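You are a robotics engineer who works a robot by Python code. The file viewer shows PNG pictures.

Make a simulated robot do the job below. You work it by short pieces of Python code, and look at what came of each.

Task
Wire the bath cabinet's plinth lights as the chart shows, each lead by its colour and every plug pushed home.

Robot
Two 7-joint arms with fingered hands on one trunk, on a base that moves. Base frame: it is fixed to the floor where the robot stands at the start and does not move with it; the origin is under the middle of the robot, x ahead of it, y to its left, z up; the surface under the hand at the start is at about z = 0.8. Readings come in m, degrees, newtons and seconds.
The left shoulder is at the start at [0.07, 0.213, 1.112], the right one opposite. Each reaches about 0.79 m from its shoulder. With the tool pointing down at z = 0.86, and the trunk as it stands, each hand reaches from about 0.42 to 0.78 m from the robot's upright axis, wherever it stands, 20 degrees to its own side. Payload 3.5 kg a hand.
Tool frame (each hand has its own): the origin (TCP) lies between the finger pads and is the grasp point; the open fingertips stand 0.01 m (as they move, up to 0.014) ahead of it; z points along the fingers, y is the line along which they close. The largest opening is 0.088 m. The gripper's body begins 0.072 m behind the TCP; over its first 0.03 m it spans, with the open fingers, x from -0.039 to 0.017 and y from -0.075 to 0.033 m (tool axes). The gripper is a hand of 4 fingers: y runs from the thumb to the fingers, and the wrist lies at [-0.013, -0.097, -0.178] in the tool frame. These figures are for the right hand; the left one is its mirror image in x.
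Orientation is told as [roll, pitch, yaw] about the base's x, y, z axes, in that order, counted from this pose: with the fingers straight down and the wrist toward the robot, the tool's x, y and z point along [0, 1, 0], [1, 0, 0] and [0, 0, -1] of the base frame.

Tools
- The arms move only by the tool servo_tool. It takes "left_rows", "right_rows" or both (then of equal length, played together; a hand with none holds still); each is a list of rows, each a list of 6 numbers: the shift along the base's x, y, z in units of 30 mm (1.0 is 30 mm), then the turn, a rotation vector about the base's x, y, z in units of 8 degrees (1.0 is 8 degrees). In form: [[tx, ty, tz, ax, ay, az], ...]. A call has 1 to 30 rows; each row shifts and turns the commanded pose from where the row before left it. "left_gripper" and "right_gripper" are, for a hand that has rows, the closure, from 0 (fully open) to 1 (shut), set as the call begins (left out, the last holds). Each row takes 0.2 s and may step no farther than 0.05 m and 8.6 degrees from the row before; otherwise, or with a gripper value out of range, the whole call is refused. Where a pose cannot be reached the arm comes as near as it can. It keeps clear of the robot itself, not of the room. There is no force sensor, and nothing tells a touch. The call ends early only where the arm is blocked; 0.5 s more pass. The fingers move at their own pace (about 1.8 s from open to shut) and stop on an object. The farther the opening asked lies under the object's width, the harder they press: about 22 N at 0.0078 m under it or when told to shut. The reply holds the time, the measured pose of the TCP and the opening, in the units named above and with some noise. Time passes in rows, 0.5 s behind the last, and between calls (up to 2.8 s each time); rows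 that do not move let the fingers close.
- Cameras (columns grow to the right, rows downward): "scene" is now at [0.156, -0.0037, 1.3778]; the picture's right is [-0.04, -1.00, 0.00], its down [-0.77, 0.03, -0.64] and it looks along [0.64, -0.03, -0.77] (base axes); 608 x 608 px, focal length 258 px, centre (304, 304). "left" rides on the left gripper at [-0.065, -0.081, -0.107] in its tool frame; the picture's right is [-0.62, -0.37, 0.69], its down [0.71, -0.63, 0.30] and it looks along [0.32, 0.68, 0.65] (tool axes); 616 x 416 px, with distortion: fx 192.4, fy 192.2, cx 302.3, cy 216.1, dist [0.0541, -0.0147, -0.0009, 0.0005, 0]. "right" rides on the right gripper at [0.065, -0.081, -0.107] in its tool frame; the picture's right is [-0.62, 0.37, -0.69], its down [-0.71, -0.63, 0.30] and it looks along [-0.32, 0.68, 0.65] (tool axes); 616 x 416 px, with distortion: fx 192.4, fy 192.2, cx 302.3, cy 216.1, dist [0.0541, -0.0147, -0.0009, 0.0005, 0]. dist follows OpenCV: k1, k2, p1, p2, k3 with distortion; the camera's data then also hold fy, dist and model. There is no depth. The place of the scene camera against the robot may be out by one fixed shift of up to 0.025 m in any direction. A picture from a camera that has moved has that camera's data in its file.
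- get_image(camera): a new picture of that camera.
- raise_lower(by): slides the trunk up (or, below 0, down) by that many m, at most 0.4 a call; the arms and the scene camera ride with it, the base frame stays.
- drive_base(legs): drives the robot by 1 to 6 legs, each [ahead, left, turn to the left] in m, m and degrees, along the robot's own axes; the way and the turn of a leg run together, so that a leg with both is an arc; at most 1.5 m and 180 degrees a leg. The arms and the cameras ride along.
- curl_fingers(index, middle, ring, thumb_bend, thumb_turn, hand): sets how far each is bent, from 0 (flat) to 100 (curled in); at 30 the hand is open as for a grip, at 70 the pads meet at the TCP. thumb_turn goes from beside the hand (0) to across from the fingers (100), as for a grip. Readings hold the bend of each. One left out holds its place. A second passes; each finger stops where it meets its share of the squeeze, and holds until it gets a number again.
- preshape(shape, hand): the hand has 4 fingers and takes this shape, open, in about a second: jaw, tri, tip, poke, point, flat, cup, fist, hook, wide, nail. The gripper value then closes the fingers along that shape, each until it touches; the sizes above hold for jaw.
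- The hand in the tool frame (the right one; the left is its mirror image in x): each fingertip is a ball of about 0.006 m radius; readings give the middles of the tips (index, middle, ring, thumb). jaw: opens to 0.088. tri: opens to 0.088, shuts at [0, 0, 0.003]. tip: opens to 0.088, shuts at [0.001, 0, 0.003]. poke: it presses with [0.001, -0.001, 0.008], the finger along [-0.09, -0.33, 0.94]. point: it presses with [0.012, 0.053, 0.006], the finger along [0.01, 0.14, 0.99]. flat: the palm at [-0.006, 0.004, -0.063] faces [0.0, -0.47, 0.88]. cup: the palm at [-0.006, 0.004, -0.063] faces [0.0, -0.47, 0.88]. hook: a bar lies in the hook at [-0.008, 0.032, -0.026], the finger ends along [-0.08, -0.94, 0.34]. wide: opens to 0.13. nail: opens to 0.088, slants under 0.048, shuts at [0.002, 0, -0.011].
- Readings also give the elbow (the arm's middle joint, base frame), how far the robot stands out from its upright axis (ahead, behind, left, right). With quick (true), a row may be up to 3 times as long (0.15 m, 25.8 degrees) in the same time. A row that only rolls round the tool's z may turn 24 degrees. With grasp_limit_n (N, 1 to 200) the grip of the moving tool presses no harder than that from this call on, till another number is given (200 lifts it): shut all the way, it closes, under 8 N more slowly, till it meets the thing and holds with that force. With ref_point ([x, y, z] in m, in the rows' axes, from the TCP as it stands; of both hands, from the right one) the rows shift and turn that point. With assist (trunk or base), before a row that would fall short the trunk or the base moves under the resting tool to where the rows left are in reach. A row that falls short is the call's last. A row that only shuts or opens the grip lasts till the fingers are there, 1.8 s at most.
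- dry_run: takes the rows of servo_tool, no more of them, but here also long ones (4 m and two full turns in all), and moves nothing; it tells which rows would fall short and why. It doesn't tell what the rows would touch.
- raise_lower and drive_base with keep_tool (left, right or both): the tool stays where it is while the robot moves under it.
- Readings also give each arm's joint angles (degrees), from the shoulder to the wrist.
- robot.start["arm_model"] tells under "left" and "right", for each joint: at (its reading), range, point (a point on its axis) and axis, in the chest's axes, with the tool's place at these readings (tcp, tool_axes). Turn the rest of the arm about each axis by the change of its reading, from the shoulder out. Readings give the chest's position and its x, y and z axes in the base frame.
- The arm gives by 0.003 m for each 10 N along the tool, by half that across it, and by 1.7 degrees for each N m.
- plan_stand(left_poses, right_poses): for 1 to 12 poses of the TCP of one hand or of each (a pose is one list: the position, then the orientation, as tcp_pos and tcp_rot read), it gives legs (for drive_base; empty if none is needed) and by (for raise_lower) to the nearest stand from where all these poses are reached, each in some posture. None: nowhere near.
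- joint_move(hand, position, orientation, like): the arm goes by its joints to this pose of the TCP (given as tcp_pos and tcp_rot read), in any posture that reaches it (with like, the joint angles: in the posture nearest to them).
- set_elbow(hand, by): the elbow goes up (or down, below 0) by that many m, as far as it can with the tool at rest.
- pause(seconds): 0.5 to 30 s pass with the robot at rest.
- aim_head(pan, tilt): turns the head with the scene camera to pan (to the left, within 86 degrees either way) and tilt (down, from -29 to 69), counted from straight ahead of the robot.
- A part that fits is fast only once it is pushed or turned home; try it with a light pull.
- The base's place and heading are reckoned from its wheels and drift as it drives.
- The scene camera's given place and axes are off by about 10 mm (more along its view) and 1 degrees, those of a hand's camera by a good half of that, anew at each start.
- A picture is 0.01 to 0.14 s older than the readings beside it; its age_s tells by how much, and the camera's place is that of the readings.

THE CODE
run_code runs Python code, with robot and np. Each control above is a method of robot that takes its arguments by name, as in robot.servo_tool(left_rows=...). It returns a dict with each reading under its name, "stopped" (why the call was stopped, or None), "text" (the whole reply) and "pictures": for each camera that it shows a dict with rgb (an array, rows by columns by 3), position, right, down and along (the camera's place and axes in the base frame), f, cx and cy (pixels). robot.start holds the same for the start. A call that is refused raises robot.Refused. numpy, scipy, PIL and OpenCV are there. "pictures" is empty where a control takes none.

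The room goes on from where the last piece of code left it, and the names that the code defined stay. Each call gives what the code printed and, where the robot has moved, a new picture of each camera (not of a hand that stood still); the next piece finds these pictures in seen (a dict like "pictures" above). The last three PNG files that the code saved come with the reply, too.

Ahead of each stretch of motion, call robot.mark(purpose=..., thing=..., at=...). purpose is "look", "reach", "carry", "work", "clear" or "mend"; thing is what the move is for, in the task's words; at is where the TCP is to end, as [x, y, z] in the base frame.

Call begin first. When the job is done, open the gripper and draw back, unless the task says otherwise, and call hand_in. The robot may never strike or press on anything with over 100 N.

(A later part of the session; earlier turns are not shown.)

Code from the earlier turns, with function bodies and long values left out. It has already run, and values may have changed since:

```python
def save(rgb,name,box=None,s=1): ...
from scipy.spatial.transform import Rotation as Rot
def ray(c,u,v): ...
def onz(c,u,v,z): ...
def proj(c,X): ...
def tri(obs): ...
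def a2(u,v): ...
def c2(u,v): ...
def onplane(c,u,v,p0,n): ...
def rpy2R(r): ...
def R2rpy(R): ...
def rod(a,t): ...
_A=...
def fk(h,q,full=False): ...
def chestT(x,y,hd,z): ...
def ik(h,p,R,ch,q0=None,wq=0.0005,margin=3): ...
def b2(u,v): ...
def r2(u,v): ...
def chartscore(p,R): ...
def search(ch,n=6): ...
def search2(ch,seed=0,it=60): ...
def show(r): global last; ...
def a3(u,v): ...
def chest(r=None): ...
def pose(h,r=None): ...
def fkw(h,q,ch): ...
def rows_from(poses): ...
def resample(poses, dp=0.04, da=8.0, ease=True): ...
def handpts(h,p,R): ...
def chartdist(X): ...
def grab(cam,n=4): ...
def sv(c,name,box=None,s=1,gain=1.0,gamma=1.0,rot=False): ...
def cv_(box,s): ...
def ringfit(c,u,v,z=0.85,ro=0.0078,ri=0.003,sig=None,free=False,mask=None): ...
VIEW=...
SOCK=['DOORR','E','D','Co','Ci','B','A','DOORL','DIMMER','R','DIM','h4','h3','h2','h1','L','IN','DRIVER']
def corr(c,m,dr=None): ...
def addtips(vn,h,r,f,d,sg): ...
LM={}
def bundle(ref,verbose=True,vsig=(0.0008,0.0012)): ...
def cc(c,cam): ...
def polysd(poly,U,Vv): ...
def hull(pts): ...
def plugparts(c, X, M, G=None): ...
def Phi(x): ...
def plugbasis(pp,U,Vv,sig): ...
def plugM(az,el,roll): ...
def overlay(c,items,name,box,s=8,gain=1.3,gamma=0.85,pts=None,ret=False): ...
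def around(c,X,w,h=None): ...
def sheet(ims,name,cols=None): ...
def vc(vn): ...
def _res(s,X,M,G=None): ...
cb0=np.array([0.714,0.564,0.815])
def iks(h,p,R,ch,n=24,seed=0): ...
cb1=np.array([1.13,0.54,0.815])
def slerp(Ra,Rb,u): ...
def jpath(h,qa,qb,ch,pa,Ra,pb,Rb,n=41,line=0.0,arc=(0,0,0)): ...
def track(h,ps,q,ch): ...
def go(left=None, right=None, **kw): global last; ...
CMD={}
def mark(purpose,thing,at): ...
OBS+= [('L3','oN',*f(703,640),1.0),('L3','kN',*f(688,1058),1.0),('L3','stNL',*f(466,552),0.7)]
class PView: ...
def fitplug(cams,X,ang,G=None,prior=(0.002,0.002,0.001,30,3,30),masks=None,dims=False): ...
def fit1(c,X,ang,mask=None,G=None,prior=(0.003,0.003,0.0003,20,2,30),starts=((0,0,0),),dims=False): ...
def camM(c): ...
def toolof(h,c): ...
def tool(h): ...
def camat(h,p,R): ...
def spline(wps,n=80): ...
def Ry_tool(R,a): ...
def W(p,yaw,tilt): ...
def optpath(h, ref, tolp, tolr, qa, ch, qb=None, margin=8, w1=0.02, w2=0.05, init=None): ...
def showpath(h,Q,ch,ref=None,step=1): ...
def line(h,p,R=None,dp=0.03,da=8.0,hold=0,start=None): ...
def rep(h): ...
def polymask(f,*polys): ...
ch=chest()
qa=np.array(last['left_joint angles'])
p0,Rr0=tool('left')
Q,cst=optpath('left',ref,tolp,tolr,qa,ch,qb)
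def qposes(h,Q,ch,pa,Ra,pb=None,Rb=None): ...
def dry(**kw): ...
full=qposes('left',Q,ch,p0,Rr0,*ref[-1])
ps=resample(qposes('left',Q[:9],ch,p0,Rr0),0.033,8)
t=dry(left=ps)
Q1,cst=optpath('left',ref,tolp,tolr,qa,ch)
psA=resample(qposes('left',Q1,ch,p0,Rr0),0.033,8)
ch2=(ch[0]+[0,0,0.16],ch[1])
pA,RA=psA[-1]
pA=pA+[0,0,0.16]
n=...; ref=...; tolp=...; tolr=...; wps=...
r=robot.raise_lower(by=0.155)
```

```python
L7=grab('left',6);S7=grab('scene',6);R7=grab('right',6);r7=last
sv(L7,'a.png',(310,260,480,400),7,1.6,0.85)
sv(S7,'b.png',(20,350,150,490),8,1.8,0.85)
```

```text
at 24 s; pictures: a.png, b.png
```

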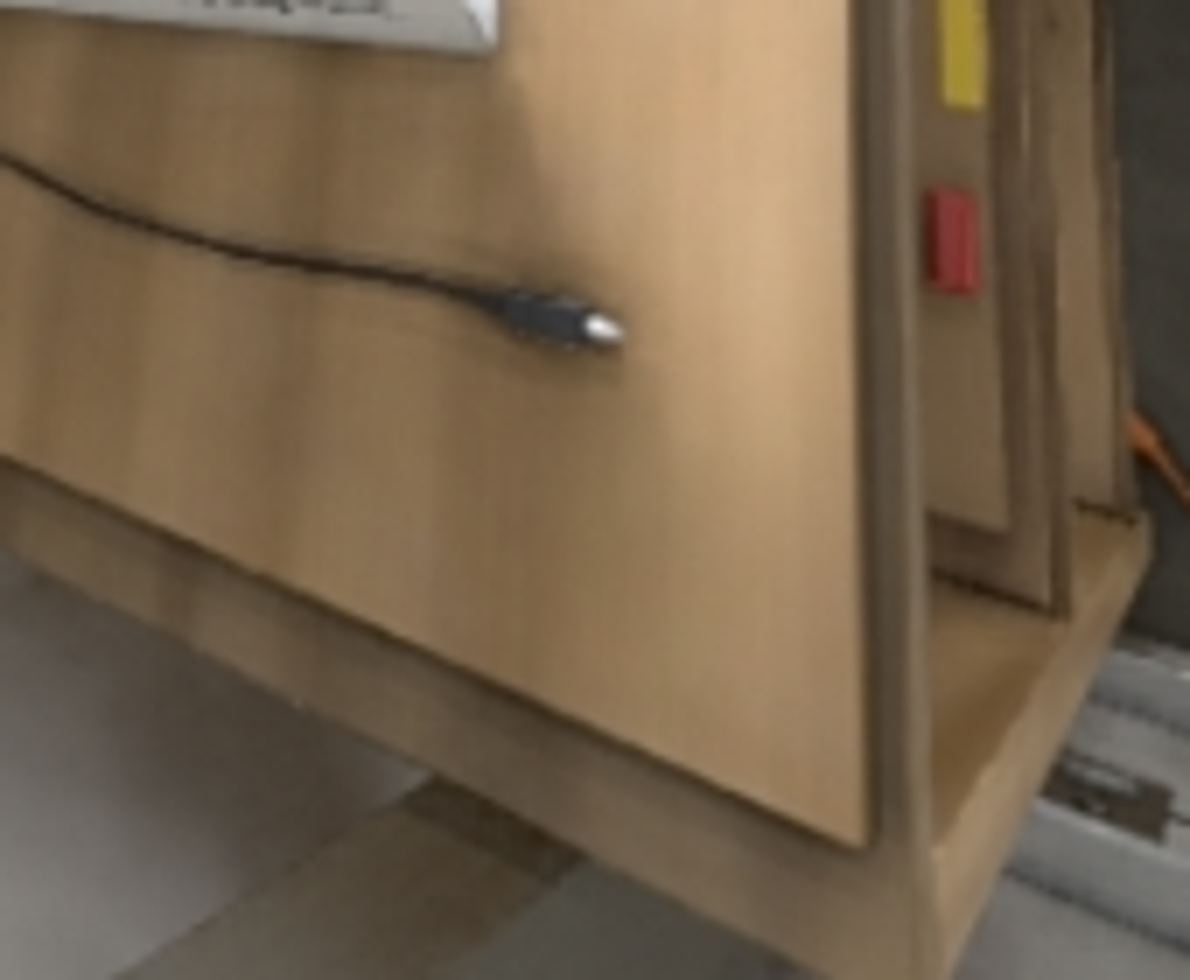

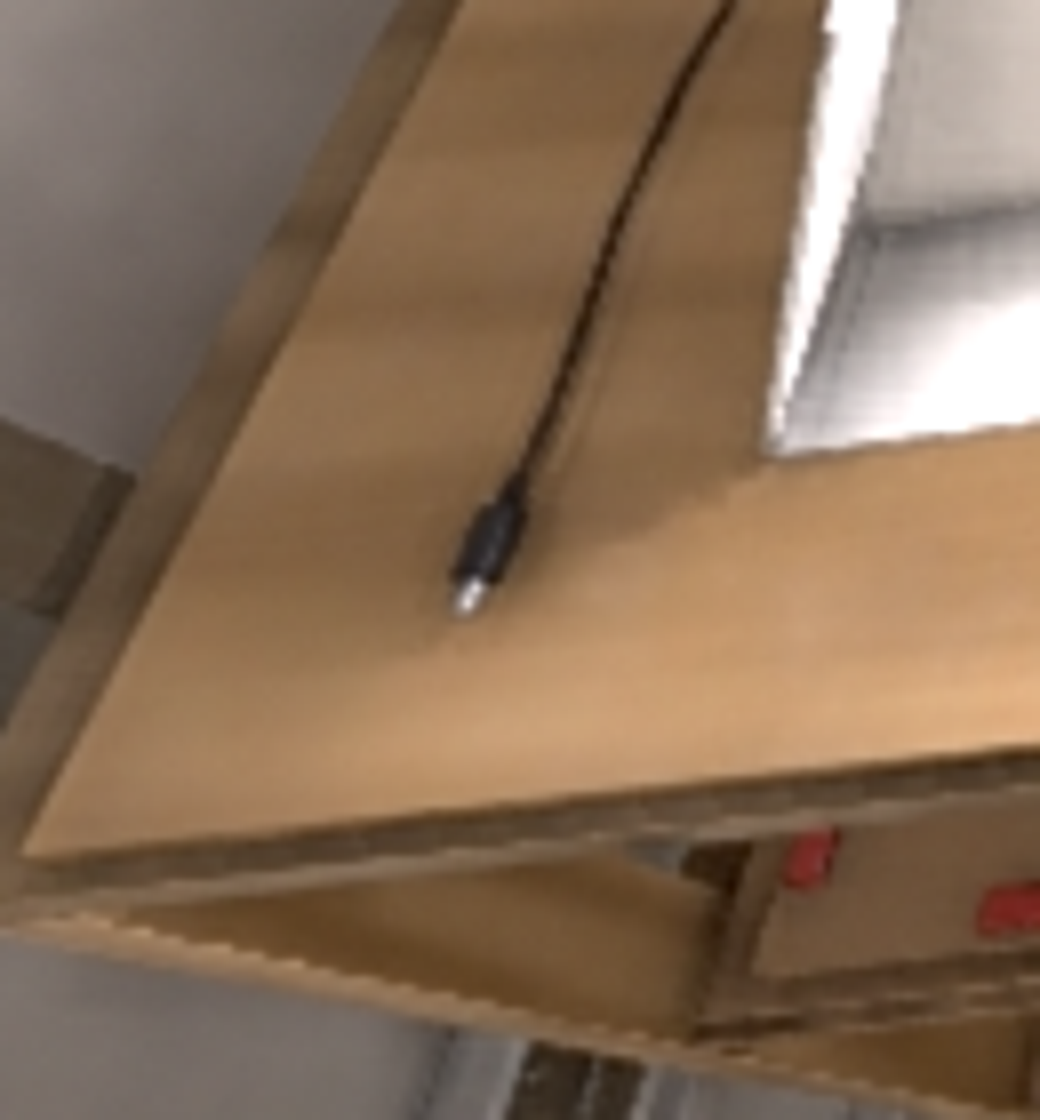

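```python
sv(L7,'a.png',(400,180,616,416),5,2.2,0.85)
sv(S7,'b.png',(0,420,304,608),4,2.5,0.85)
```

```text
at 24 s; pictures: a.png, b.png
```

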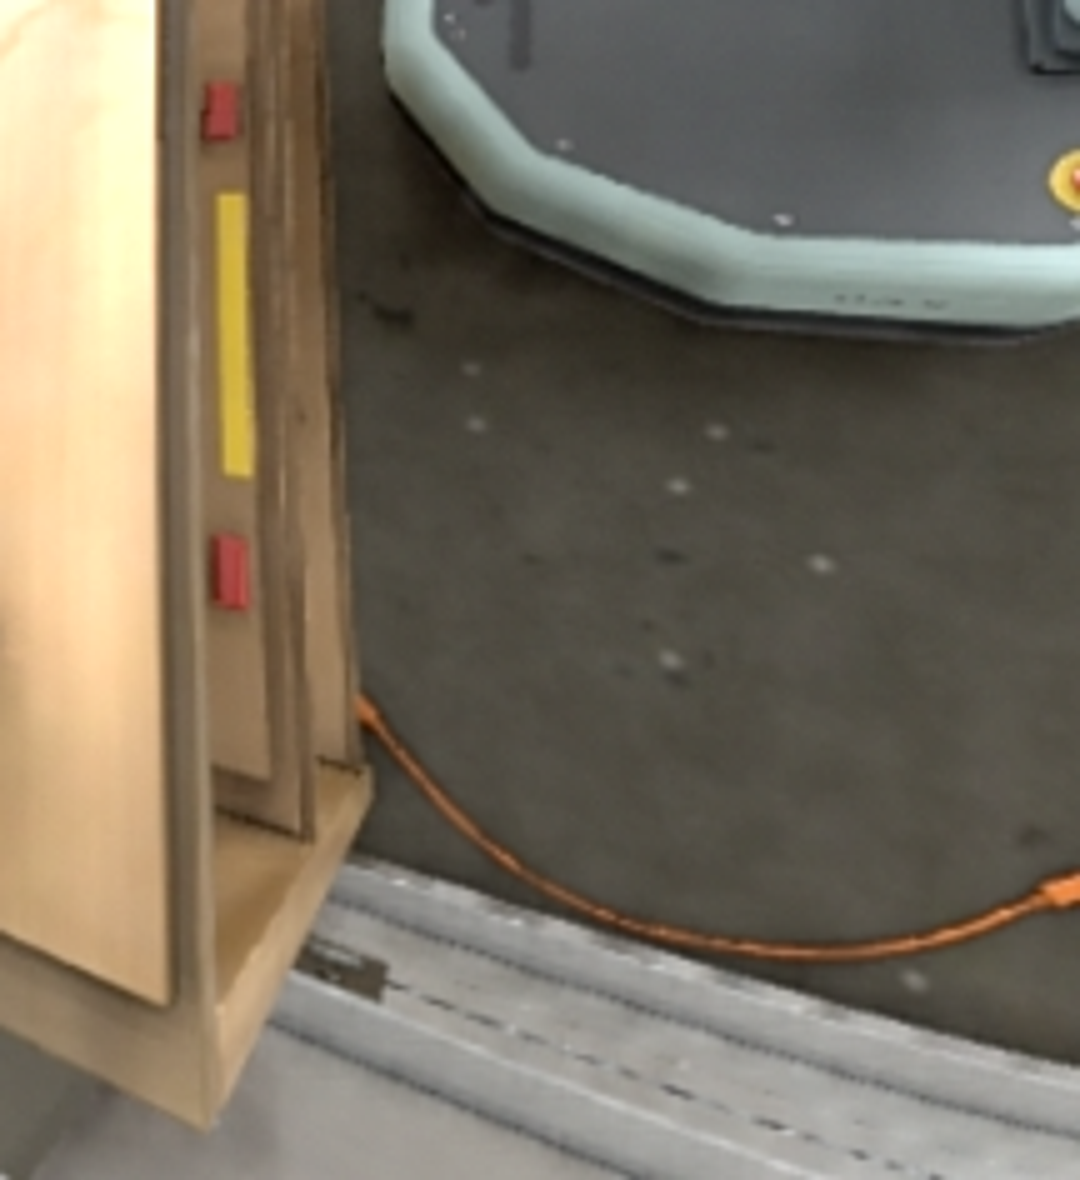

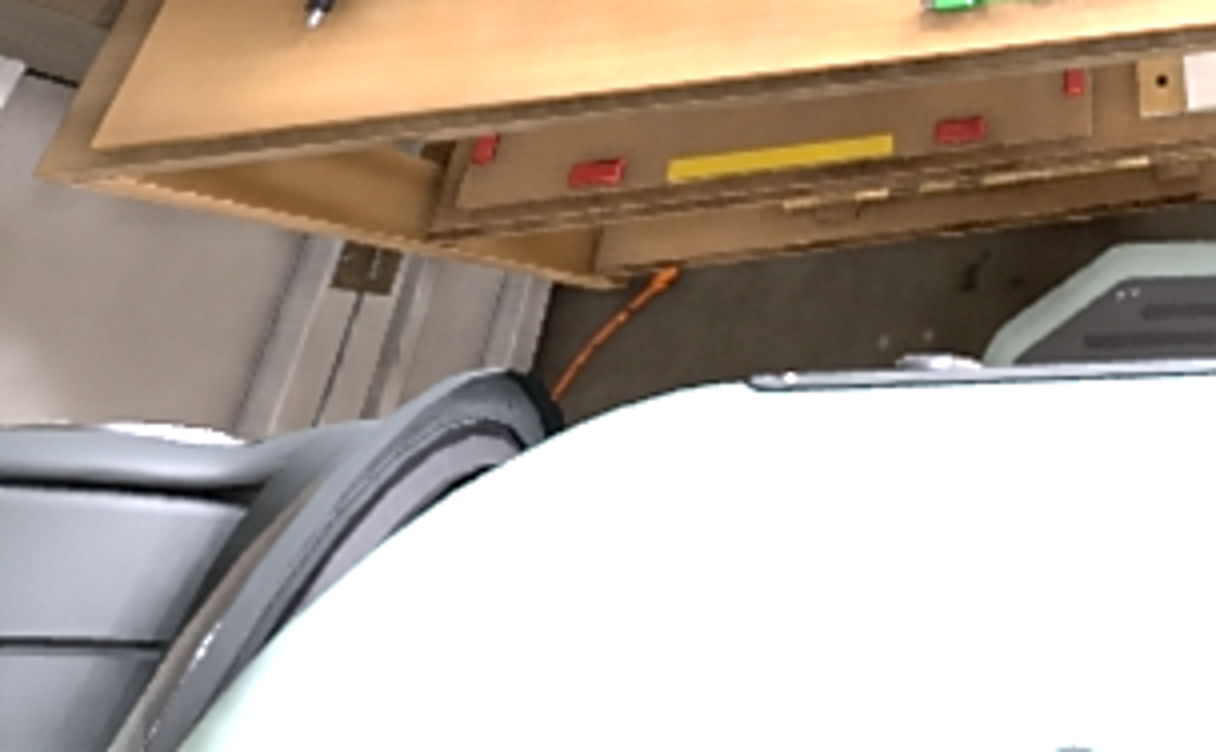

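```python
VIEW.update(L7=(L7,'left',1),S7=(S7,'scene',1),R7=(R7,'right',1))
def addrings(vn,names=None,maxd=1.5,minc=35,sg=0.2,mask=None,verbose=True):
    c=vc(vn);out=[]
    for n in names or SOCK:
        X=LM[n];zz=np.dot(X-c['position'],c['along'])
        if zz<0.05: continue
        uv=proj(c,X);H,W_=c['rgb'].shape[:2]
        if not(8<uv[0]<W_-8 and 8<uv[1]<H-8): continue
        try: o=ringfit(c,*uv,z=X[2],mask=mask)
        except Exception as ex: continue
        if o is None: continue
        d=o['uv']-uv;ok=np.linalg.norm(d)<maxd and o['k'][1]>minc and o['k'][2]<-minc*0.7 and o['rms']<0.16*o['k'][1]
        out.append((n,d.round(1).tolist(),int(o['k'][1]),int(o['rms']),'ok' if ok else '--'))
        if ok:
            OBS[:]=[x for x in OBS if not(x[0]==vn and x[1]==n)];OBS.append((vn,n,*o['uv'],sg))
    if verbose: print(vn,out)
for vn in('S7','R7'): addrings(vn)
c=vc('L7');s7=vc('S7');fl=cv_((400,180),5);fs=cv_((0,420),4)
print('top corner',tri([(c,*fl(167,1004)),(s7,*fs(93,149))]))
print('frame corner',tri([(c,*fl(208,1130)),(s7,*fs(40,176))]))
print('foot',tri([(c,*fl(372,768)),(s7,*fs(625,284))]))
print('plug A',tri([(c,*fl(368,712)),(s7,*fs(668,275))]),onz(c,*fl(368,712),0.005),'plug B',onz(c,*fl(1065,890),0.005),'mid',onz(c,*fl(700,940),0.002))
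print('wall foot',onz(c,*fl(350,858),0),onz(c,*fl(1080,1062),0))
print('front right corner',onz(vc('S1'),511,386,0.814),onz(s7,478,407,0.814))
print('nbr bench',tri([(vc('S1'),581,351),(s7,531,385),(vc('S0'),499,293)]),tri([(vc('S1'),453,203),(s7,425,233)]))
TH=np.radians(-6.4);RB=Rot.from_rotvec([0,0,TH]).as_matrix()
def toB(X): return np.array(X)@RB
def frB(X): return np.array(X)@RB.T
print('edge u',toB(tri([(c,*fl(167,1004)),(s7,*fs(93,149))])[0]),toB(onz(s7,478,407,0.814)),'base',toB([0.2541,0.1458,0]))
for n in LM: print(n,toB(LM[n]).round(4),end='; ')
```

```text
S7 [('DOORR', [-0.4, 0.1], 117, 9, 'ok'), ('E', [-0.5, 0.1], 120, 9, 'ok'), ('D', [-0.5, 0.0], 195, 7, 'ok'), ('Co', [-0.4, -0.0], 161, 9, 'ok'), ('Ci', [-0.5, 0.1], 160, 8, 'ok'), ('B', [0.4, 0.1], 988, 16, 'ok'), ('A', [-0.4, -0.0], 51, 3, 'ok'), ('DOORL', [-0.3, -0.1], 36, 4, 'ok'), ('DIMMER', [-0.4, 0.0], 107, 5, 'ok'), ('R', [-0.4, 0.1], 191, 7, 'ok'), ('DIM', [-0.4, -0.1], 179, 9, 'ok'), ('h4', [-0.4, 0.1], 185, 10, 'ok'), ('h3', [-0.4, -0.1], 209, 9, 'ok'), ('h2', [-0.4, 0.1], 185, 12, 'ok'), ('h1', [-0.4, -0.2], 201, 9, 'ok'), ('L', [-0.4, 0.0], 149, 10, 'ok'), ('IN', [1.3, 0.4], 2857, 18, 'ok'), ('DRIVER', [-0.2, -0.0], 97, 17, '--')]
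R7 [('DOORR', [0.2, 0.9], 93, 4, 'ok'), ('E', [0.2, 0.8], 99, 2, 'ok'), ('D', [0.1, 0.6], 113, 3, 'ok'), ('Co', [0.2, 0.5], 129, 2, 'ok'), ('Ci', [0.2, 0.4], 130, 4, 'ok'), ('B', [0.3, 0.3], 89, 8, 'ok'), ('A', [0.1, 0.2], 59, 2, 'ok'), ('DOORL', [0.2, 0.2], 64, 2, 'ok'), ('DIMMER', [0.1, 0.7], 80, 2, 'ok'), ('R', [0.1, 0.6], 101, 5, 'ok'), ('DIM', [0.0, 0.5], 109, 3, 'ok'), ('h4', [0.1, 0.5], 116, 3, 'ok'), ('h3', [0.1, 0.4], 116, 4, 'ok'), ('h2', [0.1, 0.4], 137, 4, 'ok'), ('h1', [0.1, 0.3], 132, 5, 'ok'), ('L', [0.2, 0.2], 125, 4, 'ok'), ('IN', [1.1, 2.4], 2052, 12, '--'), ('DRIVER', [0.2, 0.3], 48, 4, 'ok')]
top corner (array([0.6292, 0.7619, 0.811 ]), [array([0.3, 0.2]), array([ 0.1, -0.2])])
frame corner (array([0.6243, 0.8014, 0.7948]), [array([0., 0.]), array([ 0., -0.])])
foot (array([0.6206, 0.7748, 0.0073]), [array([-0.7, -0.3]), array([-0.2,  0.6])])
plug A (array([ 0.6191,  0.7286, -0.0001]), [array([-1.2, -0.5]), array([-0.4,  1. ])]) [0.6148 0.7293 0.005 ] plug B [0.2529 0.7721 0.005 ] mid [0.4389 0.8511 0.002 ]
wall foot [0.645  0.8547 0.    ] [0.259  0.8809 0.    ]
front right corner [ 0.5134 -0.4299  0.814 ] [ 0.5147 -0.4318  0.814 ]
nbr bench (array([ 0.5091, -0.4775,  0.9678]), [array([2.8, 0.5]), array([-0.5, -1.4]), array([-1.6,  1. ])]) (array([ 1.0844, -0.5311,  0.9758]), [array([-5.8, -4.4]), array([5., 4.])])
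edge u [0.5403 0.8273 0.811 ] [ 0.5597 -0.3718  0.814 ] base [0.2363 0.1732 0.    ]
A [ 0.9816 -0.1341  0.8578]; B [ 0.9817 -0.0446  0.8576]; Ci [0.9823 0.0327 0.8575]; Co [0.9823 0.0686 0.8575]; D [0.9827 0.1458 0.8575]; DIM [1.0717 0.1358 0.8576]; DIMMER [1.0716 0.2758 0.858 ]; DOORL [ 0.9814 -0.2185  0.8577]; DOORR [0.9828 0.3208 0.858 ]; DRIVER [ 1.0706 -0.1737  0.8577]; E [0.9828 0.2359 0.8577]; IN [ 1.0724 -0.0686  0.8575]; L [ 1.0702 -0.0346  0.8577]; R [1.0717 0.1698 0.8579]; aL [0.6916 0.3767 0.8189]; aR [ 0.7006 -0.068   0.8189]; bL [0.7626 0.2508 0.8187]; bR [ 0.7709 -0.1941  0.8185]; cL [0.7952 0.1951 0.8191]; gL [0.5811 0.2997 0.8191]; gR [ 0.5797 -0.1459  0.819 ]; h1 [ 1.0707 -0.0004  0.8579]; h2 [1.0713 0.0336 0.8575]; h3 [1.0715 0.0678 0.8576]; h4 [1.0715 0.1017 0.8577]; kN [0.6224 0.7196 0.8197]; oN [0.6042 0.673  0.8198]; redL [0.843  0.3927 0.8191]; redR [ 0.8496 -0.0517  0.819 ]; stNL [0.6465 0.6403 0.8163]; yR [ 0.7298 -0.1103  0.8192];
at 24 s; pictures: none, as the robot has not moved
```

```python
OBS[:]=[o for o in OBS if not(o[0]=='S7' and o[1] in('B','IN'))]
_rf=ringfit
def ringfit(*a,**k):
    o=_rf(*a,**k)
    if o is not None and (o['k'][1]>350 or not 0.3<abs(o['sig'])<1.5): o['rms']=1e4
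    return o
SG={'left':1,'right':-1}
def dt(h,a): a=np.radians(a);return np.array([SG[h]*np.cos(a),0,np.sin(a)])
def nt(h,a): a=np.radians(a);return np.array([-SG[h]*np.sin(a),0,np.cos(a)])
def fromvec(t1,t2,w1,w2):
    return np.array([w1,w2,np.cross(w1,w2)]).T@np.array([t1,t2,np.cross(t1,t2)])
def az(a): a=np.radians(a);return np.array([np.cos(a),np.sin(a),0])
DN=np.array([0,0,-1.])
def Rpick(h,phi,a): return fromvec(dt(h,a),nt(h,a),az(phi),DN)
def Rins(h,psi,a): return fromvec(dt(h,a),nt(h,a),DN,-az(psi)*(1)) if False else fromvec(dt(h,a),nt(h,a),DN,az(psi))
def stand(u,v,th,z): 
    p=frB([u,v,0]);return chestT(p[0],p[1],th-6.4,z)
def best_ik(h,p,R,ch,seeds=None):
    rg=_A[h][5];out=[]
    for s_ in seeds or ([120,20,0,70,0,-20,0],[90,30,20,60,0,0,0],[140,30,-20,80,0,-40,0],[60,20,60,60,0,30,-40*SG[h]]):
        s_=np.array(s_,float)
        q,e,ea=ik(h,p,R,ch,s_,wq=0.001);mg=np.minimum(q-rg[:,0],rg[:,1]-q).min();out.append((e*1000+ea-min(mg,25)*0.02,q,e,ea))
    out.sort(key=lambda o:o[0]);return out[0][1:]
def t_(h,name,p,R,ch):
    q,e,ea=best_ik(h,p,R,ch);js=fkw(h,q,ch)[2];print(name,h,q.round(0),round(e,3),round(ea,1),'elb',toB(js[3]).round(2),'wr',toB(js[5]).round(2))
A_=42
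print(Rins('left',-60,A_)[:,2],Rins('left',-60,A_)[:,1],Rpick('left',84,A_)[:,2])
for z in(1.03,1.11):
    ch=stand(0.24,0.15,0,z);print('z',z)
    t_('left','pick',LM['redL'],Rpick('left',84,A_),ch);t_('right','pick',LM['redR'],Rpick('right',-96,A_),ch)
    for v,th in((-0.1,-30),(0.0,-35),(-0.1,-45)):
        ch=stand(0.24,v,th,z)
        for psi in(-30,-60): t_('left',('IN',v,th,psi),LM['IN']+[0,0,0.018],Rins('left',psi-6.4,A_),ch)
    for v,th in((-0.1,25),(-0.05,35)):
        ch=stand(0.24,v,th,z)
        for psi in(30,): t_('right',('DRV',v,th,psi),LM['DRIVER']+[0,0,0.018],Rins('right',psi-6.4,A_),ch)
```

```text
[ 0.3716 -0.6436 -0.6691] [0.866 0.5   0.   ] [ 0.0699  0.6655 -0.7431]
z 1.03
pick left [124. -13.  10.  88.  44.   0. -12.] 0.0 0.0 elb [0.56 0.29 1.17] wr [0.75 0.28 0.96]
pick right [116.  -3.  35.  78.  67.  10. -27.] 0.0 0.0 elb [ 0.58 -0.03  1.14] wr [0.75 0.06 0.96]
('IN', -0.1, -30, -30) left [117.  21.  15.  64.  41.  10.  66.] 0.0 0.0 elb [0.68 0.   1.13] wr [ 0.9  -0.08  0.99]
('IN', -0.1, -30, -60) left [122.  37.  12.  69.   7.   6.  32.] 0.0 0.0 elb [0.68 0.09 1.13] wr [0.92 0.   0.99]
('IN', 0.0, -35, -30) left [112.  13.  16.  54.  47.   3.  70.] 0.0 0.0 elb [0.68 0.03 1.11] wr [ 0.9  -0.08  0.99]
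('IN', 0.0, -35, -60) left [120.  32.  15.  68.  15.   9.  39.] 0.0 0.0 elb [0.69 0.12 1.13] wr [0.92 0.   0.99]
('IN', -0.1, -45, -30) left [133.  39.  -1.  81.  39.  18.  67.] 0.0 0.0 elb [0.7  0.   1.17] wr [ 0.9  -0.08  0.99]
('IN', -0.1, -45, -60) left [ 91.  84.  88.  79.  34.  22. -14.] 0.0 0.0 elb [0.69 0.17 1.03] wr [0.92 0.   0.99]
('DRV', -0.1, 25, 30) right [116.  20.  17.  63.  38.   9.  62.] 0.0 0.0 elb [ 0.67 -0.24  1.13] wr [ 0.9  -0.16  0.99]
('DRV', -0.05, 35, 30) right [106.  65.  67.  75.  50.  40.  21.] 0.0 0.0 elb [ 0.68 -0.31  1.06] wr [ 0.9  -0.16  0.99]
z 1.11
pick left [ 98.  10.  51.  74.  73.  33. -36.] 0.0 0.0 elb [0.6  0.39 1.14] wr [0.75 0.28 0.96]
pick right [102.  -3.  38.  70.  67.  20. -28.] 0.0 0.0 elb [ 0.6  -0.03  1.15] wr [0.75 0.06 0.96]
('IN', -0.1, -30, -30) left [105.  22.  20.  59.  39.  16.  66.] 0.0 0.0 elb [0.69 0.   1.16] wr [ 0.9  -0.08  0.99]
('IN', -0.1, -30, -60) left [105.  44.  30.  64.   7.  12.  19.] 0.0 0.0 elb [0.69 0.11 1.15] wr [0.92 0.   0.99]
('IN', 0.0, -35, -30) left [100.  14.  20.  47.  45.   9.  70.] 0.0 0.0 elb [0.69 0.02 1.13] wr [ 0.9  -0.08  0.99]
('IN', 0.0, -35, -60) left [104.  39.  34.  62.  15.  16.  25.] 0.0 0.0 elb [0.71 0.14 1.14] wr [0.92 0.   0.99]
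('IN', -0.1, -45, -30) left [119.  43.   7.  77.  37.  25.  67.] 0.0 0.0 elb [ 0.72 -0.    1.19] wr [ 0.9  -0.08  0.99]
('IN', -0.1, -45, -60) left [128.  59.  -3.  77.  -2.  16.  24.] 0.0 0.0 elb [0.71 0.09 1.18] wr [0.92 0.   0.99]
('DRV', -0.1, 25, 30) right [104.  21.  21.  57.  35.  16.  62.] 0.0 0.0 elb [ 0.68 -0.23  1.15] wr [ 0.9  -0.16  0.99]
('DRV', -0.05, 35, 30) right [97. 63. 61. 72. 38. 40. 23.] 0.0 0.0 elb [ 0.69 -0.3   1.12] wr [ 0.9  -0.16  0.99]
at 24 s; pictures: none, as the robot has not moved
```

```python
mark('reach','red lead',LM['redL'])
r=robot.raise_lower(by=-0.17)
r=robot.preshape(shape='tip',hand='left')
r=robot.preshape(shape='tip',hand='right');show(r)
for h in('left','right'): print(h,r[h+'_fingertips'],r[h+'_bend'],r[h+'_shape'])
```

```text
stopped: None
  time 28.9
  left_tcp_pos [0.6269, 0.5809, 1.0343]
  left_tcp_rot [0.4, 3.1, -50.8]
  left_width 0.0853
  left_joint angles [169.8, 24.1, -74.0, 100.7, -63.0, -51.7, -65.0]
  right_tcp_pos [0.7332, -0.1445, 1.1035]
  right_tcp_rot [-0.1, 0.1, -9.8]
  right_width 0.086
  right_joint angles [169.4, 10.5, 11.4, 105.8, 17.3, -26.6, -7.9]
  robot x, y, heading [0.2541, 0.1458, -9.8]
  chest position [0.2546, 0.1452, 1.0974]
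  stands out [0.579, 0.265, 0.618, 0.318]
left [[0.0008, 0.0479, 0.0009], [0.0073, -0.0028, -0.0385], [0.021, -0.0058, -0.0453], [-0.0002, -0.05, 0.0007]] [31.0, 93.0, 95.0, 33.0, 97.0] tip
right [[0.0004, 0.0483, 0.0023], [-0.0087, -0.0027, -0.0386], [-0.0208, -0.0064, -0.0433], [-0.0002, -0.0497, 0.0015]] [31.0, 92.0, 93.0, 33.0, 97.0] tip
at 29 s; pictures: scene, right, left
```

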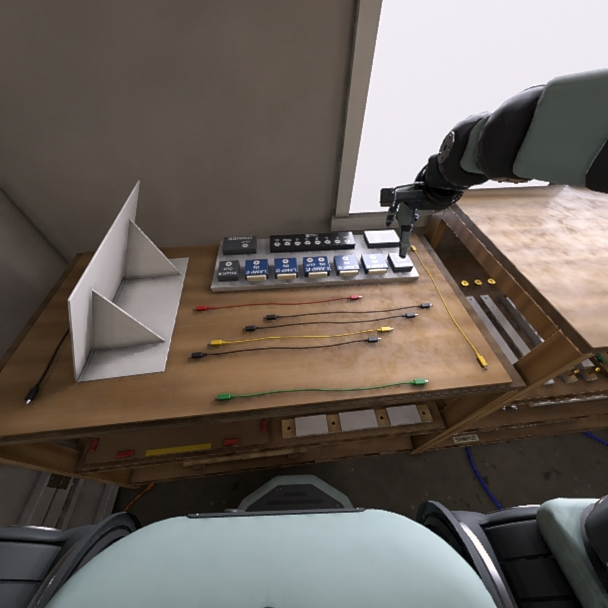

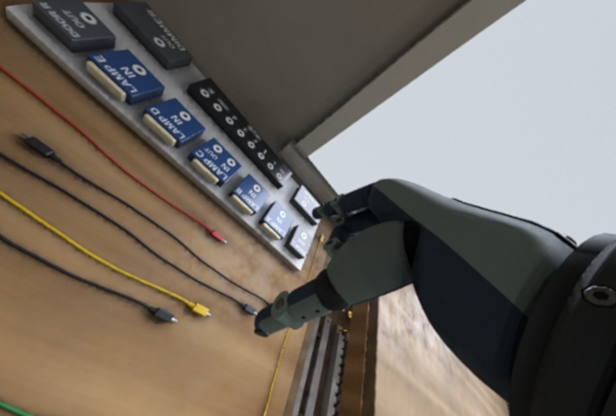

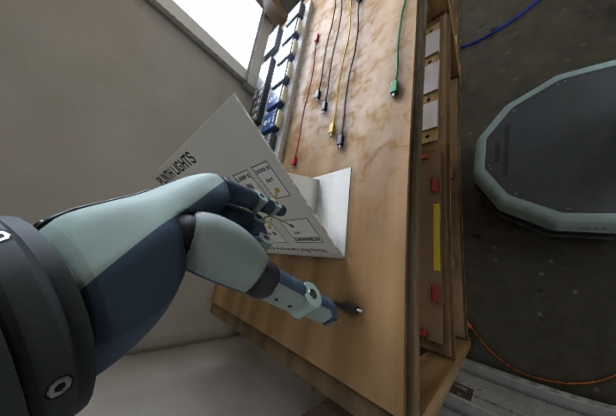

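```python
def boxsd(X,lo,hi):
    d=np.maximum(np.array(lo)-X,X-np.array(hi));return np.linalg.norm(np.maximum(d,0),axis=1)+np.minimum(d.max(1),0)
def envd(X):
    B=toB(X);e1=cb1-cb0
    wedge=np.maximum(boxsd(B,[0.645,0.45,0.8],[1.07,0.66,1.08]),(B[:,2]-0.815)-(B[:,1]-0.445)*3)
    D=dict(table=boxsd(B,[0.535,-0.41,0],[1.17,0.87,0.814]),board=boxsd(B,[0.908,-0.255,0.8],[1.125,0.36,0.836]),mods=boxsd(B,[0.925,-0.245,0.8],[1.115,0.345,0.858]),chart=chartdist(X),stand=np.maximum(boxsd(B,[0.70,0.45,0.8],[1.02,0.66,1.0]),((B[:,2]-0.815)-(B[:,1]-0.45)*3)/3.2),nbr=boxsd(B,[0.54,-2,0],[1.2,-0.41,0.975]),back=1.165-B[:,0],lwall=0.855-X[:,1],floor=X[:,2])
    return D
def handsph(h,p,R,op=0.025):
    y=op/2+0.006
    S_=np.array([[0,y,.003,.006],[0,-y,.002,.006],[.002,y+.008,-.018,.008],[0,-y-.006,-.018,.009],[.005,.025,-.045,.011],[0,-.03,-.045,.016],[-.009,.005,-.02,.008],[-.023,.005,-.024,.008],[-.023,.022,-.045,.012],[-.01,0,-.07,.03],[-.01,-.03,-.095,.032],[.072,-.087,-.114,.02],[.04,-.085,-.125,.015]])
    if h=='left': S_=S_*[-1,1,1,1]
    return p+S_[:,:3]@R.T,S_[:,3]
def armsph(h,q,ch,op=0.025):
    p,R,js=fkw(h,q,ch);X,r_=handsph(h,p,R,op);Xs=[X];rs=[r_]
    for a,b,rr,n in((js[1],js[3],.058,5),(js[3],js[4],.05,5),(js[4],js[5],.046,2),(js[5],js[6],.044,2),(js[6],p+R@[0,-.05,-.11],.04,2)):
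        Xs.append(a+(b-a)*np.linspace(0,1,n+1)[1:,None]);rs.append(np.full(n,rr))
    return np.vstack(Xs),np.concatenate(rs)
def clear(h,q,ch,op=0.025,skip=0):
    X,r_=armsph(h,q,ch,op);D=envd(X);k=min(D,key=lambda k:(D[k]-r_)[skip:].min());i=(D[k]-r_)[skip:].argmin()+skip
    return round(float((D[k]-r_)[i]),3),k,int(i)
def mutual(ql,qr,ch):
    A,ra=armsph('left',ql,ch);B,rb=armsph('right',qr,ch)
    return round(float((np.linalg.norm(A[:,None]-B[None],axis=2)-ra[:,None]-rb[None]).min()),3)
def stretch(dense,n):
    # resample a dense path to exactly n rows with ease in/out
    s=[0]
    for (p0,Ra),(p1,Rb) in zip(dense[:-1],dense[1:]): s.append(s[-1]+max(np.linalg.norm(p1-p0)/0.04,np.degrees(Rot.from_matrix(Rb@Ra.T).magnitude())/8,1e-9))
    s=np.array(s);w=np.ones(n)
    if n>3: w[0]=w[-1]=0.5
    out=[]
    for t in np.r_[0,np.cumsum(w)]/w.sum()*s[-1]:
        i=min(np.searchsorted(s,t,side='right')-1,len(s)-2);u=(t-s[i])/(s[i+1]-s[i])
        out.append((dense[i][0]+(dense[i+1][0]-dense[i][0])*u,slerp(dense[i][1],dense[i+1][1],u)))
    return out
def plan(left=None,right=None,dp=0.035,da=8.0,check=True,step=2,ch=None,q0=None):
    D={h:spline([tool(h)]+w if not isinstance(w,tuple) else list(w),100) for h,w in(('left',left),('right',right)) if w is not None}
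    n=max(len(resample(d,dp,da))-1 for d in D.values());PS={h:stretch(d,n) for h,d in D.items()}
    if check:
        ch=ch or chest();Qs={};Es={}
        for h in('left','right'):
            qq=np.array((q0 or {}).get(h,last[h+'_joint angles']))
            if h in PS: Qs[h],Es[h]=track(h,PS[h],qq,ch)
            else: Qs[h]=np.tile(qq,(n+1,1))
        for h in PS:
            cl=[clear(h,q,ch,skip=2)+(i,) for i,q in enumerate(Qs[h])]
            print(h,'rows',n,'ik err',Es[h].max(0).round(3),'min clear',min(cl),'end',cl[-1],'q end',Qs[h][-1].round(0),'qmin',Qs[h].min(0).round(0),'qmax',Qs[h].max(0).round(0))
        print('mutual',min((mutual(a,b,ch),i) for i,(a,b) in enumerate(zip(Qs['left'],Qs['right']))))
        plan.Q=Qs
    return PS
PIN=np.array([0,0,0.003]);BACK=0.003
def pickpose(h,X,phi,a,dz=0.0):
    R=Rpick(h,phi,a);return np.array(X)-az(phi)*BACK+[0,0,dz]-R@PIN,R
A_=42
VIEW['L8']=(grab('left',4),'left',1);VIEW['R8']=(grab('right',6),'right',1);addrings('R8',verbose=False)
for n,a0,vs in(('redL',84,['L1','S1','L8']),('redR',-96,['R1','L1','R8'])):
    for v in vs:
        x,(X,M,g),e=fit1(vc(v),LM[n],(a0,0,0),prior=(0.003,0.003,0.0001,20,0.5,1));print(n,v,x.round(1),round(e,2))
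hl=pickpose('left',LM['redL'],84,A_,0.035);hr=pickpose('right',LM['redR'],-96,A_,0.035)
PS=plan(left=[(np.array([0.62,0.42,1.03]),slerp(tool('left')[1],hl[1],0.35)),(np.array([0.74,0.27,0.96]),slerp(tool('left')[1],hl[1],0.8)),hl],right=[hr])
dry(**PS);
```

```text
redL L1 [881.  295.3 819.1  84.8  -0.    0.1] 0.89
redL S1 [880.2 295.3 819.1  84.1   0.   -0.1] 0.77
redL L8 [880.3 297.3 819.1  83.3  -0.   -0.1] 0.51
redR R1 [ 837.9 -146.8  819.   -93.2    0.     0.2] 0.72
redR L1 [ 838.2 -145.1  819.   -94.8    0.4   -0.7] 0.85
redR R8 [ 838.4 -148.1  819.   -92.8    0.     0.3] 0.79
left rows 17 ik err [ 0.036 13.391] min clear (0.025, 'chart', 8, 6) end (0.044, 'board', 2, 17) q end [120. -15.   8.  87.  45.   0.  -7.] qmin [120. -20. -90.  87. -81. -50. -69.] qmax [167.  25.  26. 141.  45.   3.  -1.]
right rows 17 ik err [0.    0.002] min clear (0.037, 'board', 2, 17) end (0.037, 'board', 2, 17) q end [116. -20.  11.  77.  45.  -2. -13.] qmin [116. -20.  10.  77.  27. -25. -13.] qmax [167.  16.  18. 105.  45.  -2. -10.]
mutual (0.038, 17)
left hand would fall short: row 5, 6, 7, 8, 9, 10, 11 (row 5: the arm would meet the robot's body; short by 0.008 m and 1.0 degrees; another posture of the arm reaches the last pose; with assist the robot looks for a place from which the rows are in reach)
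left fingertips at the last pose, as now bent (base frame): [[0.928, 0.285, 0.856], [0.875, 0.268, 0.891], [0.873, 0.274, 0.905], [0.831, 0.295, 0.856]]
right fingertips at the last pose, as now bent (base frame): [[0.885, -0.149, 0.854], [0.836, -0.123, 0.889], [0.833, -0.128, 0.903], [0.787, -0.138, 0.855]]
at 29 s; pictures: scene
```

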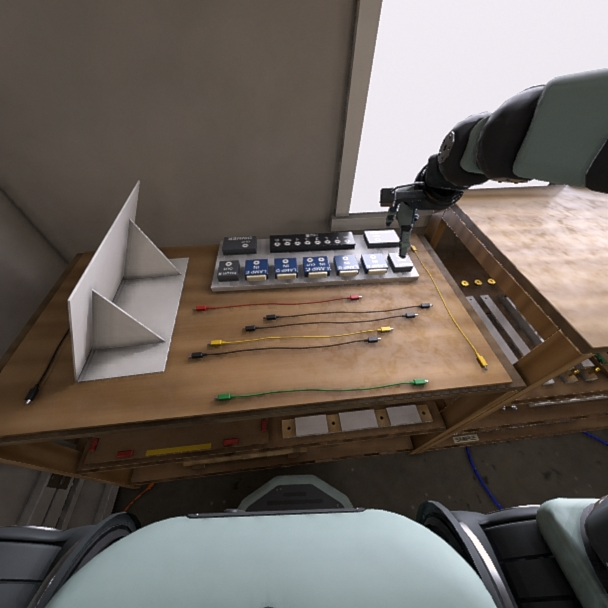

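```python
def optdense(h,wps,qb=None,n=14,tp=0.015,tr=25,ch=None,start=None,qa=None,margin=6):
    ch=ch or chest();st=start or tool(h);qa=np.array(last[h+'_joint angles']) if qa is None else qa
    ref=spline([st]+wps,n);tolp=np.full(n,tp);tolr=np.full(n,float(tr));tolp[-2:]=[0.004,0.001];tolr[-2:]=[5,0.5]
    if qb is None: qb=best_ik(h,*ref[-1],ch)[0]
    Q,c=optpath(h,ref,tolp,tolr,qa,ch,qb,margin=margin)
    return tuple(qposes(h,Q,ch,*st,*ref[-1])),Q
t0=tool('left')[1]
dl,Q=optdense('left',[(np.array([0.655,0.46,1.09]),slerp(t0,hl[1],0.2)),(np.array([0.73,0.31,1.05]),slerp(t0,hl[1],0.5)),hl],tr=40)
showpath('left',Q,chest())
PS=plan(left=dl,right=[hr]);dry(**PS);
```

```text
[0.625 0.581 1.035] [  0.   3. -51.] [170.  24. -74. 101. -63. -52. -65.] elb [0.43 0.48 1.35] 
[0.634 0.545 1.06 ] [  2.   9. -49.] [164.  12. -74. 106. -67. -48. -59.] elb [0.46 0.42 1.37] 
[0.642 0.507 1.08 ] [  4.  10. -46.] [163.   2. -74. 111. -70. -44. -53.] elb [0.46 0.37 1.38] 
[0.652 0.469 1.09 ] [  5.   9. -43.] [163.  -5. -71. 115. -69. -40. -47.] elb [0.45 0.33 1.38] 
[0.666 0.428 1.088] [  5.   9. -41.] [164. -11. -66. 118. -68. -37. -41.] elb [0.45 0.3  1.38] 
[0.683 0.381 1.08 ] [  4.   9. -41.] [164. -15. -57. 119. -65. -33. -35.] elb [0.44 0.27 1.37] 
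[0.703 0.339 1.068] [  4.   9. -41.] [164. -17. -47. 118. -60. -30. -29.] elb [0.44 0.26 1.37] 
[0.725 0.313 1.053] [  5.  10. -38.] [164. -17. -37. 117. -51. -26. -24.] elb [0.44 0.26 1.37] 
[0.748 0.306 1.036] [  9.  10. -31.] [164. -17. -28. 117. -36. -22. -20.] elb [0.45 0.25 1.37] 
[0.771 0.301 1.012] [ 16.  10. -24.] [162. -17. -18. 117. -19. -17. -16.] elb [0.46 0.25 1.36] 
[0.796 0.297 0.981] [ 24.   8. -18.] [157. -17.  -8. 115.  -2. -11. -12.] elb [0.48 0.24 1.35] 
[0.823 0.294 0.944] [ 31.   6. -13.] [147. -17.  -0. 110.  16.  -6.  -8.] elb [0.52 0.23 1.32] 
[0.851 0.292 0.902] [ 38.   3. -10.] [134. -17.   4. 101.  31.  -2.  -6.] elb [0.56 0.22 1.27] 
[0.881 0.291 0.856] [42. -0. -6.] [120. -16.   7.  88.  44.  -0.  -6.] elb [0.6  0.22 1.21] 
left rows 18 ik err [0.    0.002] min clear (0.018, 'chart', 2, 6) end (0.044, 'board', 2, 18) q end [120. -20.   1.  88.  38.  -2.  -2.] qmin [120. -20. -75.  88. -67. -50. -63.] qmax [167.  25.   2. 119.  38.  -2.  -2.]
right rows 18 ik err [0.    0.002] min clear (0.037, 'board', 2, 18) end (0.037, 'board', 2, 18) q end [116. -20.  11.  77.  45.  -2. -13.] qmin [116. -20.  10.  77.  27. -25. -13.] qmax [167.  16.  18. 105.  45.  -2. -10.]
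mutual (0.04, 18)
left hand would fall short: row 10, 13 (row 10: the arm would meet the robot's body; short by 0.03 m and 5.0 degrees; another posture of the arm reaches the last pose; with assist the robot looks for a place from which the rows are in reach)
left fingertips at the last pose, as now bent (base frame): [[0.928, 0.286, 0.856], [0.875, 0.269, 0.891], [0.873, 0.275, 0.905], [0.831, 0.295, 0.856]]
right fingertips at the last pose, as now bent (base frame): [[0.885, -0.149, 0.856], [0.836, -0.123, 0.891], [0.832, -0.128, 0.904], [0.787, -0.138, 0.856]]
at 29 s; pictures: scene
```

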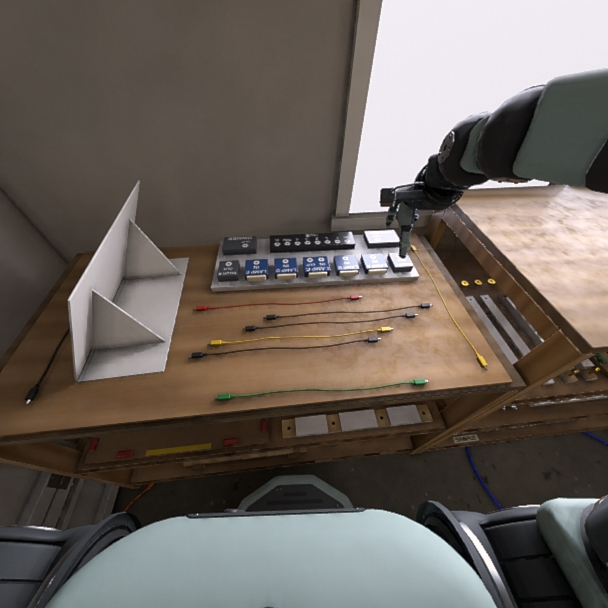

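```python
for h in _A: _A[h][5][1]=[-6,147]
dl,Q=optdense('left',[(np.array([0.665,0.49,1.11]),slerp(t0,hl[1],0.2)),(np.array([0.78,0.34,1.09]),slerp(t0,hl[1],0.5)),hl],tr=50)
showpath('left',Q,chest(),step=2)
for h in _A: _A[h][5][1]=[-21,147]
PS=plan(left=dl,right=[hr]);dry(**PS);
```

```text
[0.625 0.581 1.035] [  0.   3. -51.] [170.  24. -74. 101. -63. -52. -65.] elb [0.43 0.48 1.35] 
[0.651 0.519 1.1  ] [ -1.  21. -50.] [164.   5. -64.  98. -63. -59. -45.] elb [0.46 0.38 1.37] 
[0.691 0.446 1.109] [ -2.  28. -47.] [164.   0. -45.  96. -50. -63. -33.] elb [0.46 0.35 1.38] 
[0.75  0.367 1.099] [  4.  26. -38.] [164.   0. -22.  95. -24. -58. -30.] elb [0.46 0.34 1.37] 
[0.798 0.328 1.078] [ 15.  17. -23.] [163.   2.  -2.  98.  10. -41. -31.] elb [0.47 0.34 1.37] 
[0.836 0.306 1.015] [ 28.   8. -14.] [151.   6.  17. 101.  39. -15. -30.] elb [0.52 0.33 1.34] 
[0.868 0.293 0.915] [ 38.   2. -10.] [126.   7.  34.  92.  63.  10. -27.] elb [0.61 0.32 1.25] 
left rows 19 ik err [0.    0.004] min clear (0.021, 'chart', 2, 7) end (0.044, 'board', 2, 19) q end [120. -18.   4.  88.  41.  -1.  -4.] qmin [120. -18. -75.  88. -67. -61. -63.] qmax [167.  25.   4. 103.  41.  -1.  -4.]
right rows 19 ik err [0.    0.002] min clear (0.037, 'board', 2, 19) end (0.037, 'board', 2, 19) q end [116. -18.  14.  76.  48.  -1. -16.] qmin [116. -18.  12.  76.  27. -25. -16.] qmax [167.  16.  18. 105.  48.  -1. -10.]
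mutual (0.039, 19)
left hand would fall short: row 12 (row 12: the arm would meet the robot's body; short by 0.024 m and 7.0 degrees; another posture of the arm reaches the last pose; with assist the robot looks for a place from which the rows are in reach)
left fingertips at the last pose, as now bent (base frame): [[0.929, 0.285, 0.856], [0.876, 0.268, 0.891], [0.873, 0.274, 0.905], [0.831, 0.295, 0.856]]
right fingertips at the last pose, as now bent (base frame): [[0.884, -0.148, 0.855], [0.835, -0.122, 0.891], [0.831, -0.128, 0.904], [0.786, -0.138, 0.856]]
at 29 s; pictures: scene
```

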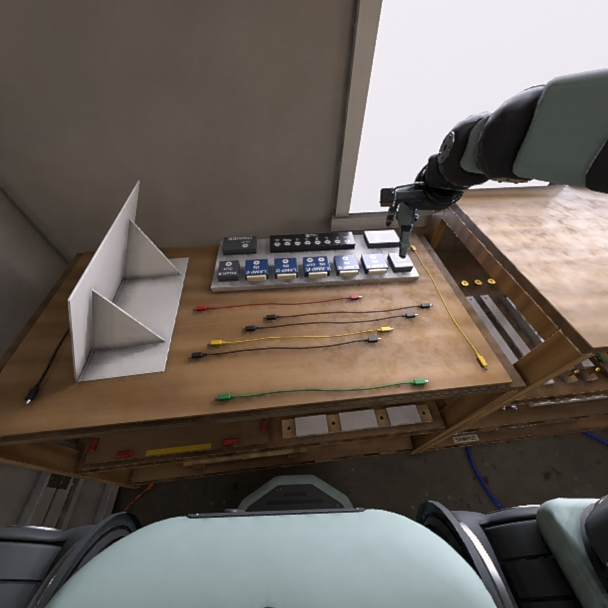

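```python
import io,contextlib
wl=[(np.array([0.655,0.51,1.105]),rpy2R([-1,20,-50])),(np.array([0.75,0.375,1.10]),rpy2R([0,24,-38])),(np.array([0.83,0.315,1.0]),rpy2R([10,10,-18])),(np.array([0.865,0.295,0.92]),rpy2R([26,3,-9])),hl]
PS=plan(left=wl,right=[hr]);t=dry(**PS)
if t.startswith('every'):
    mark('reach','red lead',pickpose('left',LM['redL'],84,A_)[0])
    go(**PS,left_gripper=0.72,right_gripper=0.72);rep('left');rep('right')
```

```text
left rows 18 ik err [0.    0.003] min clear (0.021, 'chart', 2, 6) end (0.044, 'board', 2, 18) q end [120. -18.   4.  88.  41.  -1.  -4.] qmin [120. -18. -75.  88. -67. -58. -63.] qmax [167.  25.   4. 102.  41.  -1.  -1.]
right rows 18 ik err [0.    0.002] min clear (0.037, 'board', 2, 18) end (0.037, 'board', 2, 18) q end [116. -18.  14.  76.  48.  -1. -16.] qmin [116. -18.  12.  76.  27. -25. -16.] qmax [167.  16.  18. 105.  48.  -1. -10.]
mutual (0.039, 18)
left hand would fall short: row 13 (row 13: the arm would meet the robot's body; short by 0.03 m and 5.0 degrees; another posture of the arm reaches the last pose; with assist the robot looks for a place from which the rows are in reach)
left fingertips at the last pose, as now bent (base frame): [[0.929, 0.286, 0.856], [0.876, 0.269, 0.891], [0.873, 0.274, 0.905], [0.831, 0.295, 0.856]]
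right fingertips at the last pose, as now bent (base frame): [[0.885, -0.149, 0.856], [0.836, -0.123, 0.891], [0.832, -0.128, 0.904], [0.787, -0.138, 0.856]]
at 29 s; pictures: scene
```

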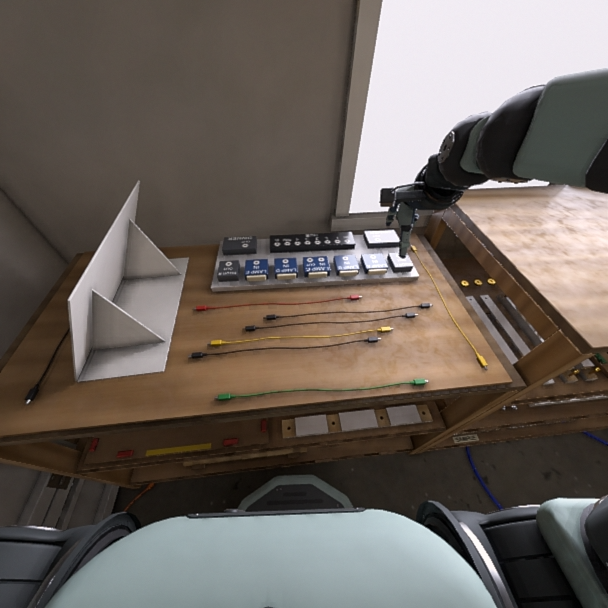

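```python
ch=chest();qb=ik('left',*hl,ch,[110,8,42,82,68,15,-32],wq=0.01)[0];qb=ik('left',*hl,ch,qb)[0];print(qb)
for k in (0,5,7,8,9):
    qa=plan.Q['left'][k];print(k,qa.round(0),[clear('left',qa+(qb-qa)*t,ch,skip=2)[:2] for t in np.linspace(0,1,7)],fkw('left',(qa+qb)/2,ch)[0])
```

```text
[110.6126   6.2446  39.8495  81.0207  71.9268  19.7815 -26.1322]
0 [167.  25. -75.  99. -67. -50. -63.] [(0.12, 'stand'), (0.016, 'stand'), (-0.036, 'stand'), (-0.075, 'stand'), (-0.048, 'stand'), (0.012, 'stand'), (0.044, 'board')] [0.8717 0.4906 0.924 ]
5 [163.   1. -56.  98. -62. -57. -35.] [(0.036, 'chart'), (-0.008, 'chart'), (-0.019, 'chart'), (0.017, 'stand'), (0.036, 'stand'), (0.044, 'board'), (0.044, 'board')] [0.8821 0.3633 0.9235]
7 [160.  -3. -46.  94. -59. -55. -21.] [(0.025, 'chart'), (0.012, 'chart'), (0.027, 'chart'), (0.057, 'chart'), (0.053, 'mods'), (0.036, 'board'), (0.044, 'board')] [0.8923 0.3142 0.9205]
8 [158.  -4. -41.  91. -56. -55. -14.] [(0.033, 'chart'), (0.038, 'chart'), (0.046, 'chart'), (0.073, 'chart'), (0.044, 'mods'), (0.034, 'board'), (0.044, 'board')] [0.8995 0.2928 0.9205]
9 [155.  -5. -38.  89. -53. -51.  -9.] [(0.038, 'chart'), (0.054, 'chart'), (0.059, 'chart'), (0.073, 'mods'), (0.038, 'mods'), (0.033, 'board'), (0.044, 'board')] [0.9059 0.2797 0.9166]
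at 29 s; pictures: none, as the robot has not moved
```

```python
mark('reach','red lead',pickpose('left',LM['redL'],84,A_)[0])
pl_=PS['left'][:9];pr_=resample(spline([tool('right'),hr]),0.035,8);pl_=stretch(spline(pl_),len(pr_)-1)
go(left=pl_,right=pr_,left_gripper=0.72,right_gripper=0.72)
def jm(h,p,R,like):
    global last
    r=robot.joint_move(hand=h,position=[float(x) for x in p],orientation=[float(x) for x in R2rpy(R)],like=[float(x) for x in like]);last=r;CMD[h]=(np.array(p),R)
    print('jm t',r['time'],r['stopped'],r[h+'_joint angles']);return r
if not last['stopped']:
    jm('left',hl[0]+[0,0,0.02],hl[1],qb)
rep('left');rep('right')
```

```text
t 31.9 stopped: None
  left [0.7432 0.3803 1.1016] [-0.1, 23.7, -39.3] err mm [ 1.  -2.7  0.8] deg [-0.1 -0.3 -0. ] w 0.0225 q [157.3, -5.1, -43.3, 91.0, -60.4, -53.3, -12.5]
  right [ 0.8373 -0.1426  0.858 ] [-41.8, 0.1, -6.0] err mm [-1.7 -1.5  1.8] deg [ 0.2  0.1 -0. ] w 0.0241 q [116.9, -14.8, 18.1, 78.3, 51.0, 2.1, -17.7]
jm t 35.1 None [116.0, 4.9, 36.5, 84.9, 70.1, 15.6, -23.9]
left tool [0.8814 0.2927 0.8753] [41.8  0.  -6.1] vs cmd mm [ 0.4  1.3 -1. ] tips [[-0.0007, 0.0175, 0.004], [0.0073, -0.0028, -0.0385], [0.021, -0.0058, -0.0453], [0.0003, -0.0193, 0.0025]] [58.0, 93.0, 95.0, 60.0, 100.0] w 0.0225
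right tool [ 0.8351 -0.1436  0.8591] [-41.8   0.1  -6. ] vs cmd mm [-3.9 -2.6  2.9] tips [[-0.0002, 0.0171, 0.0028], [-0.0069, -0.0027, -0.0398], [-0.021, -0.0057, -0.0461], [0.0003, -0.0193, 0.0018]] [58.0, 93.0, 95.0, 59.0, 100.0] w 0.0241
at 35 s; pictures: scene, right, left
```

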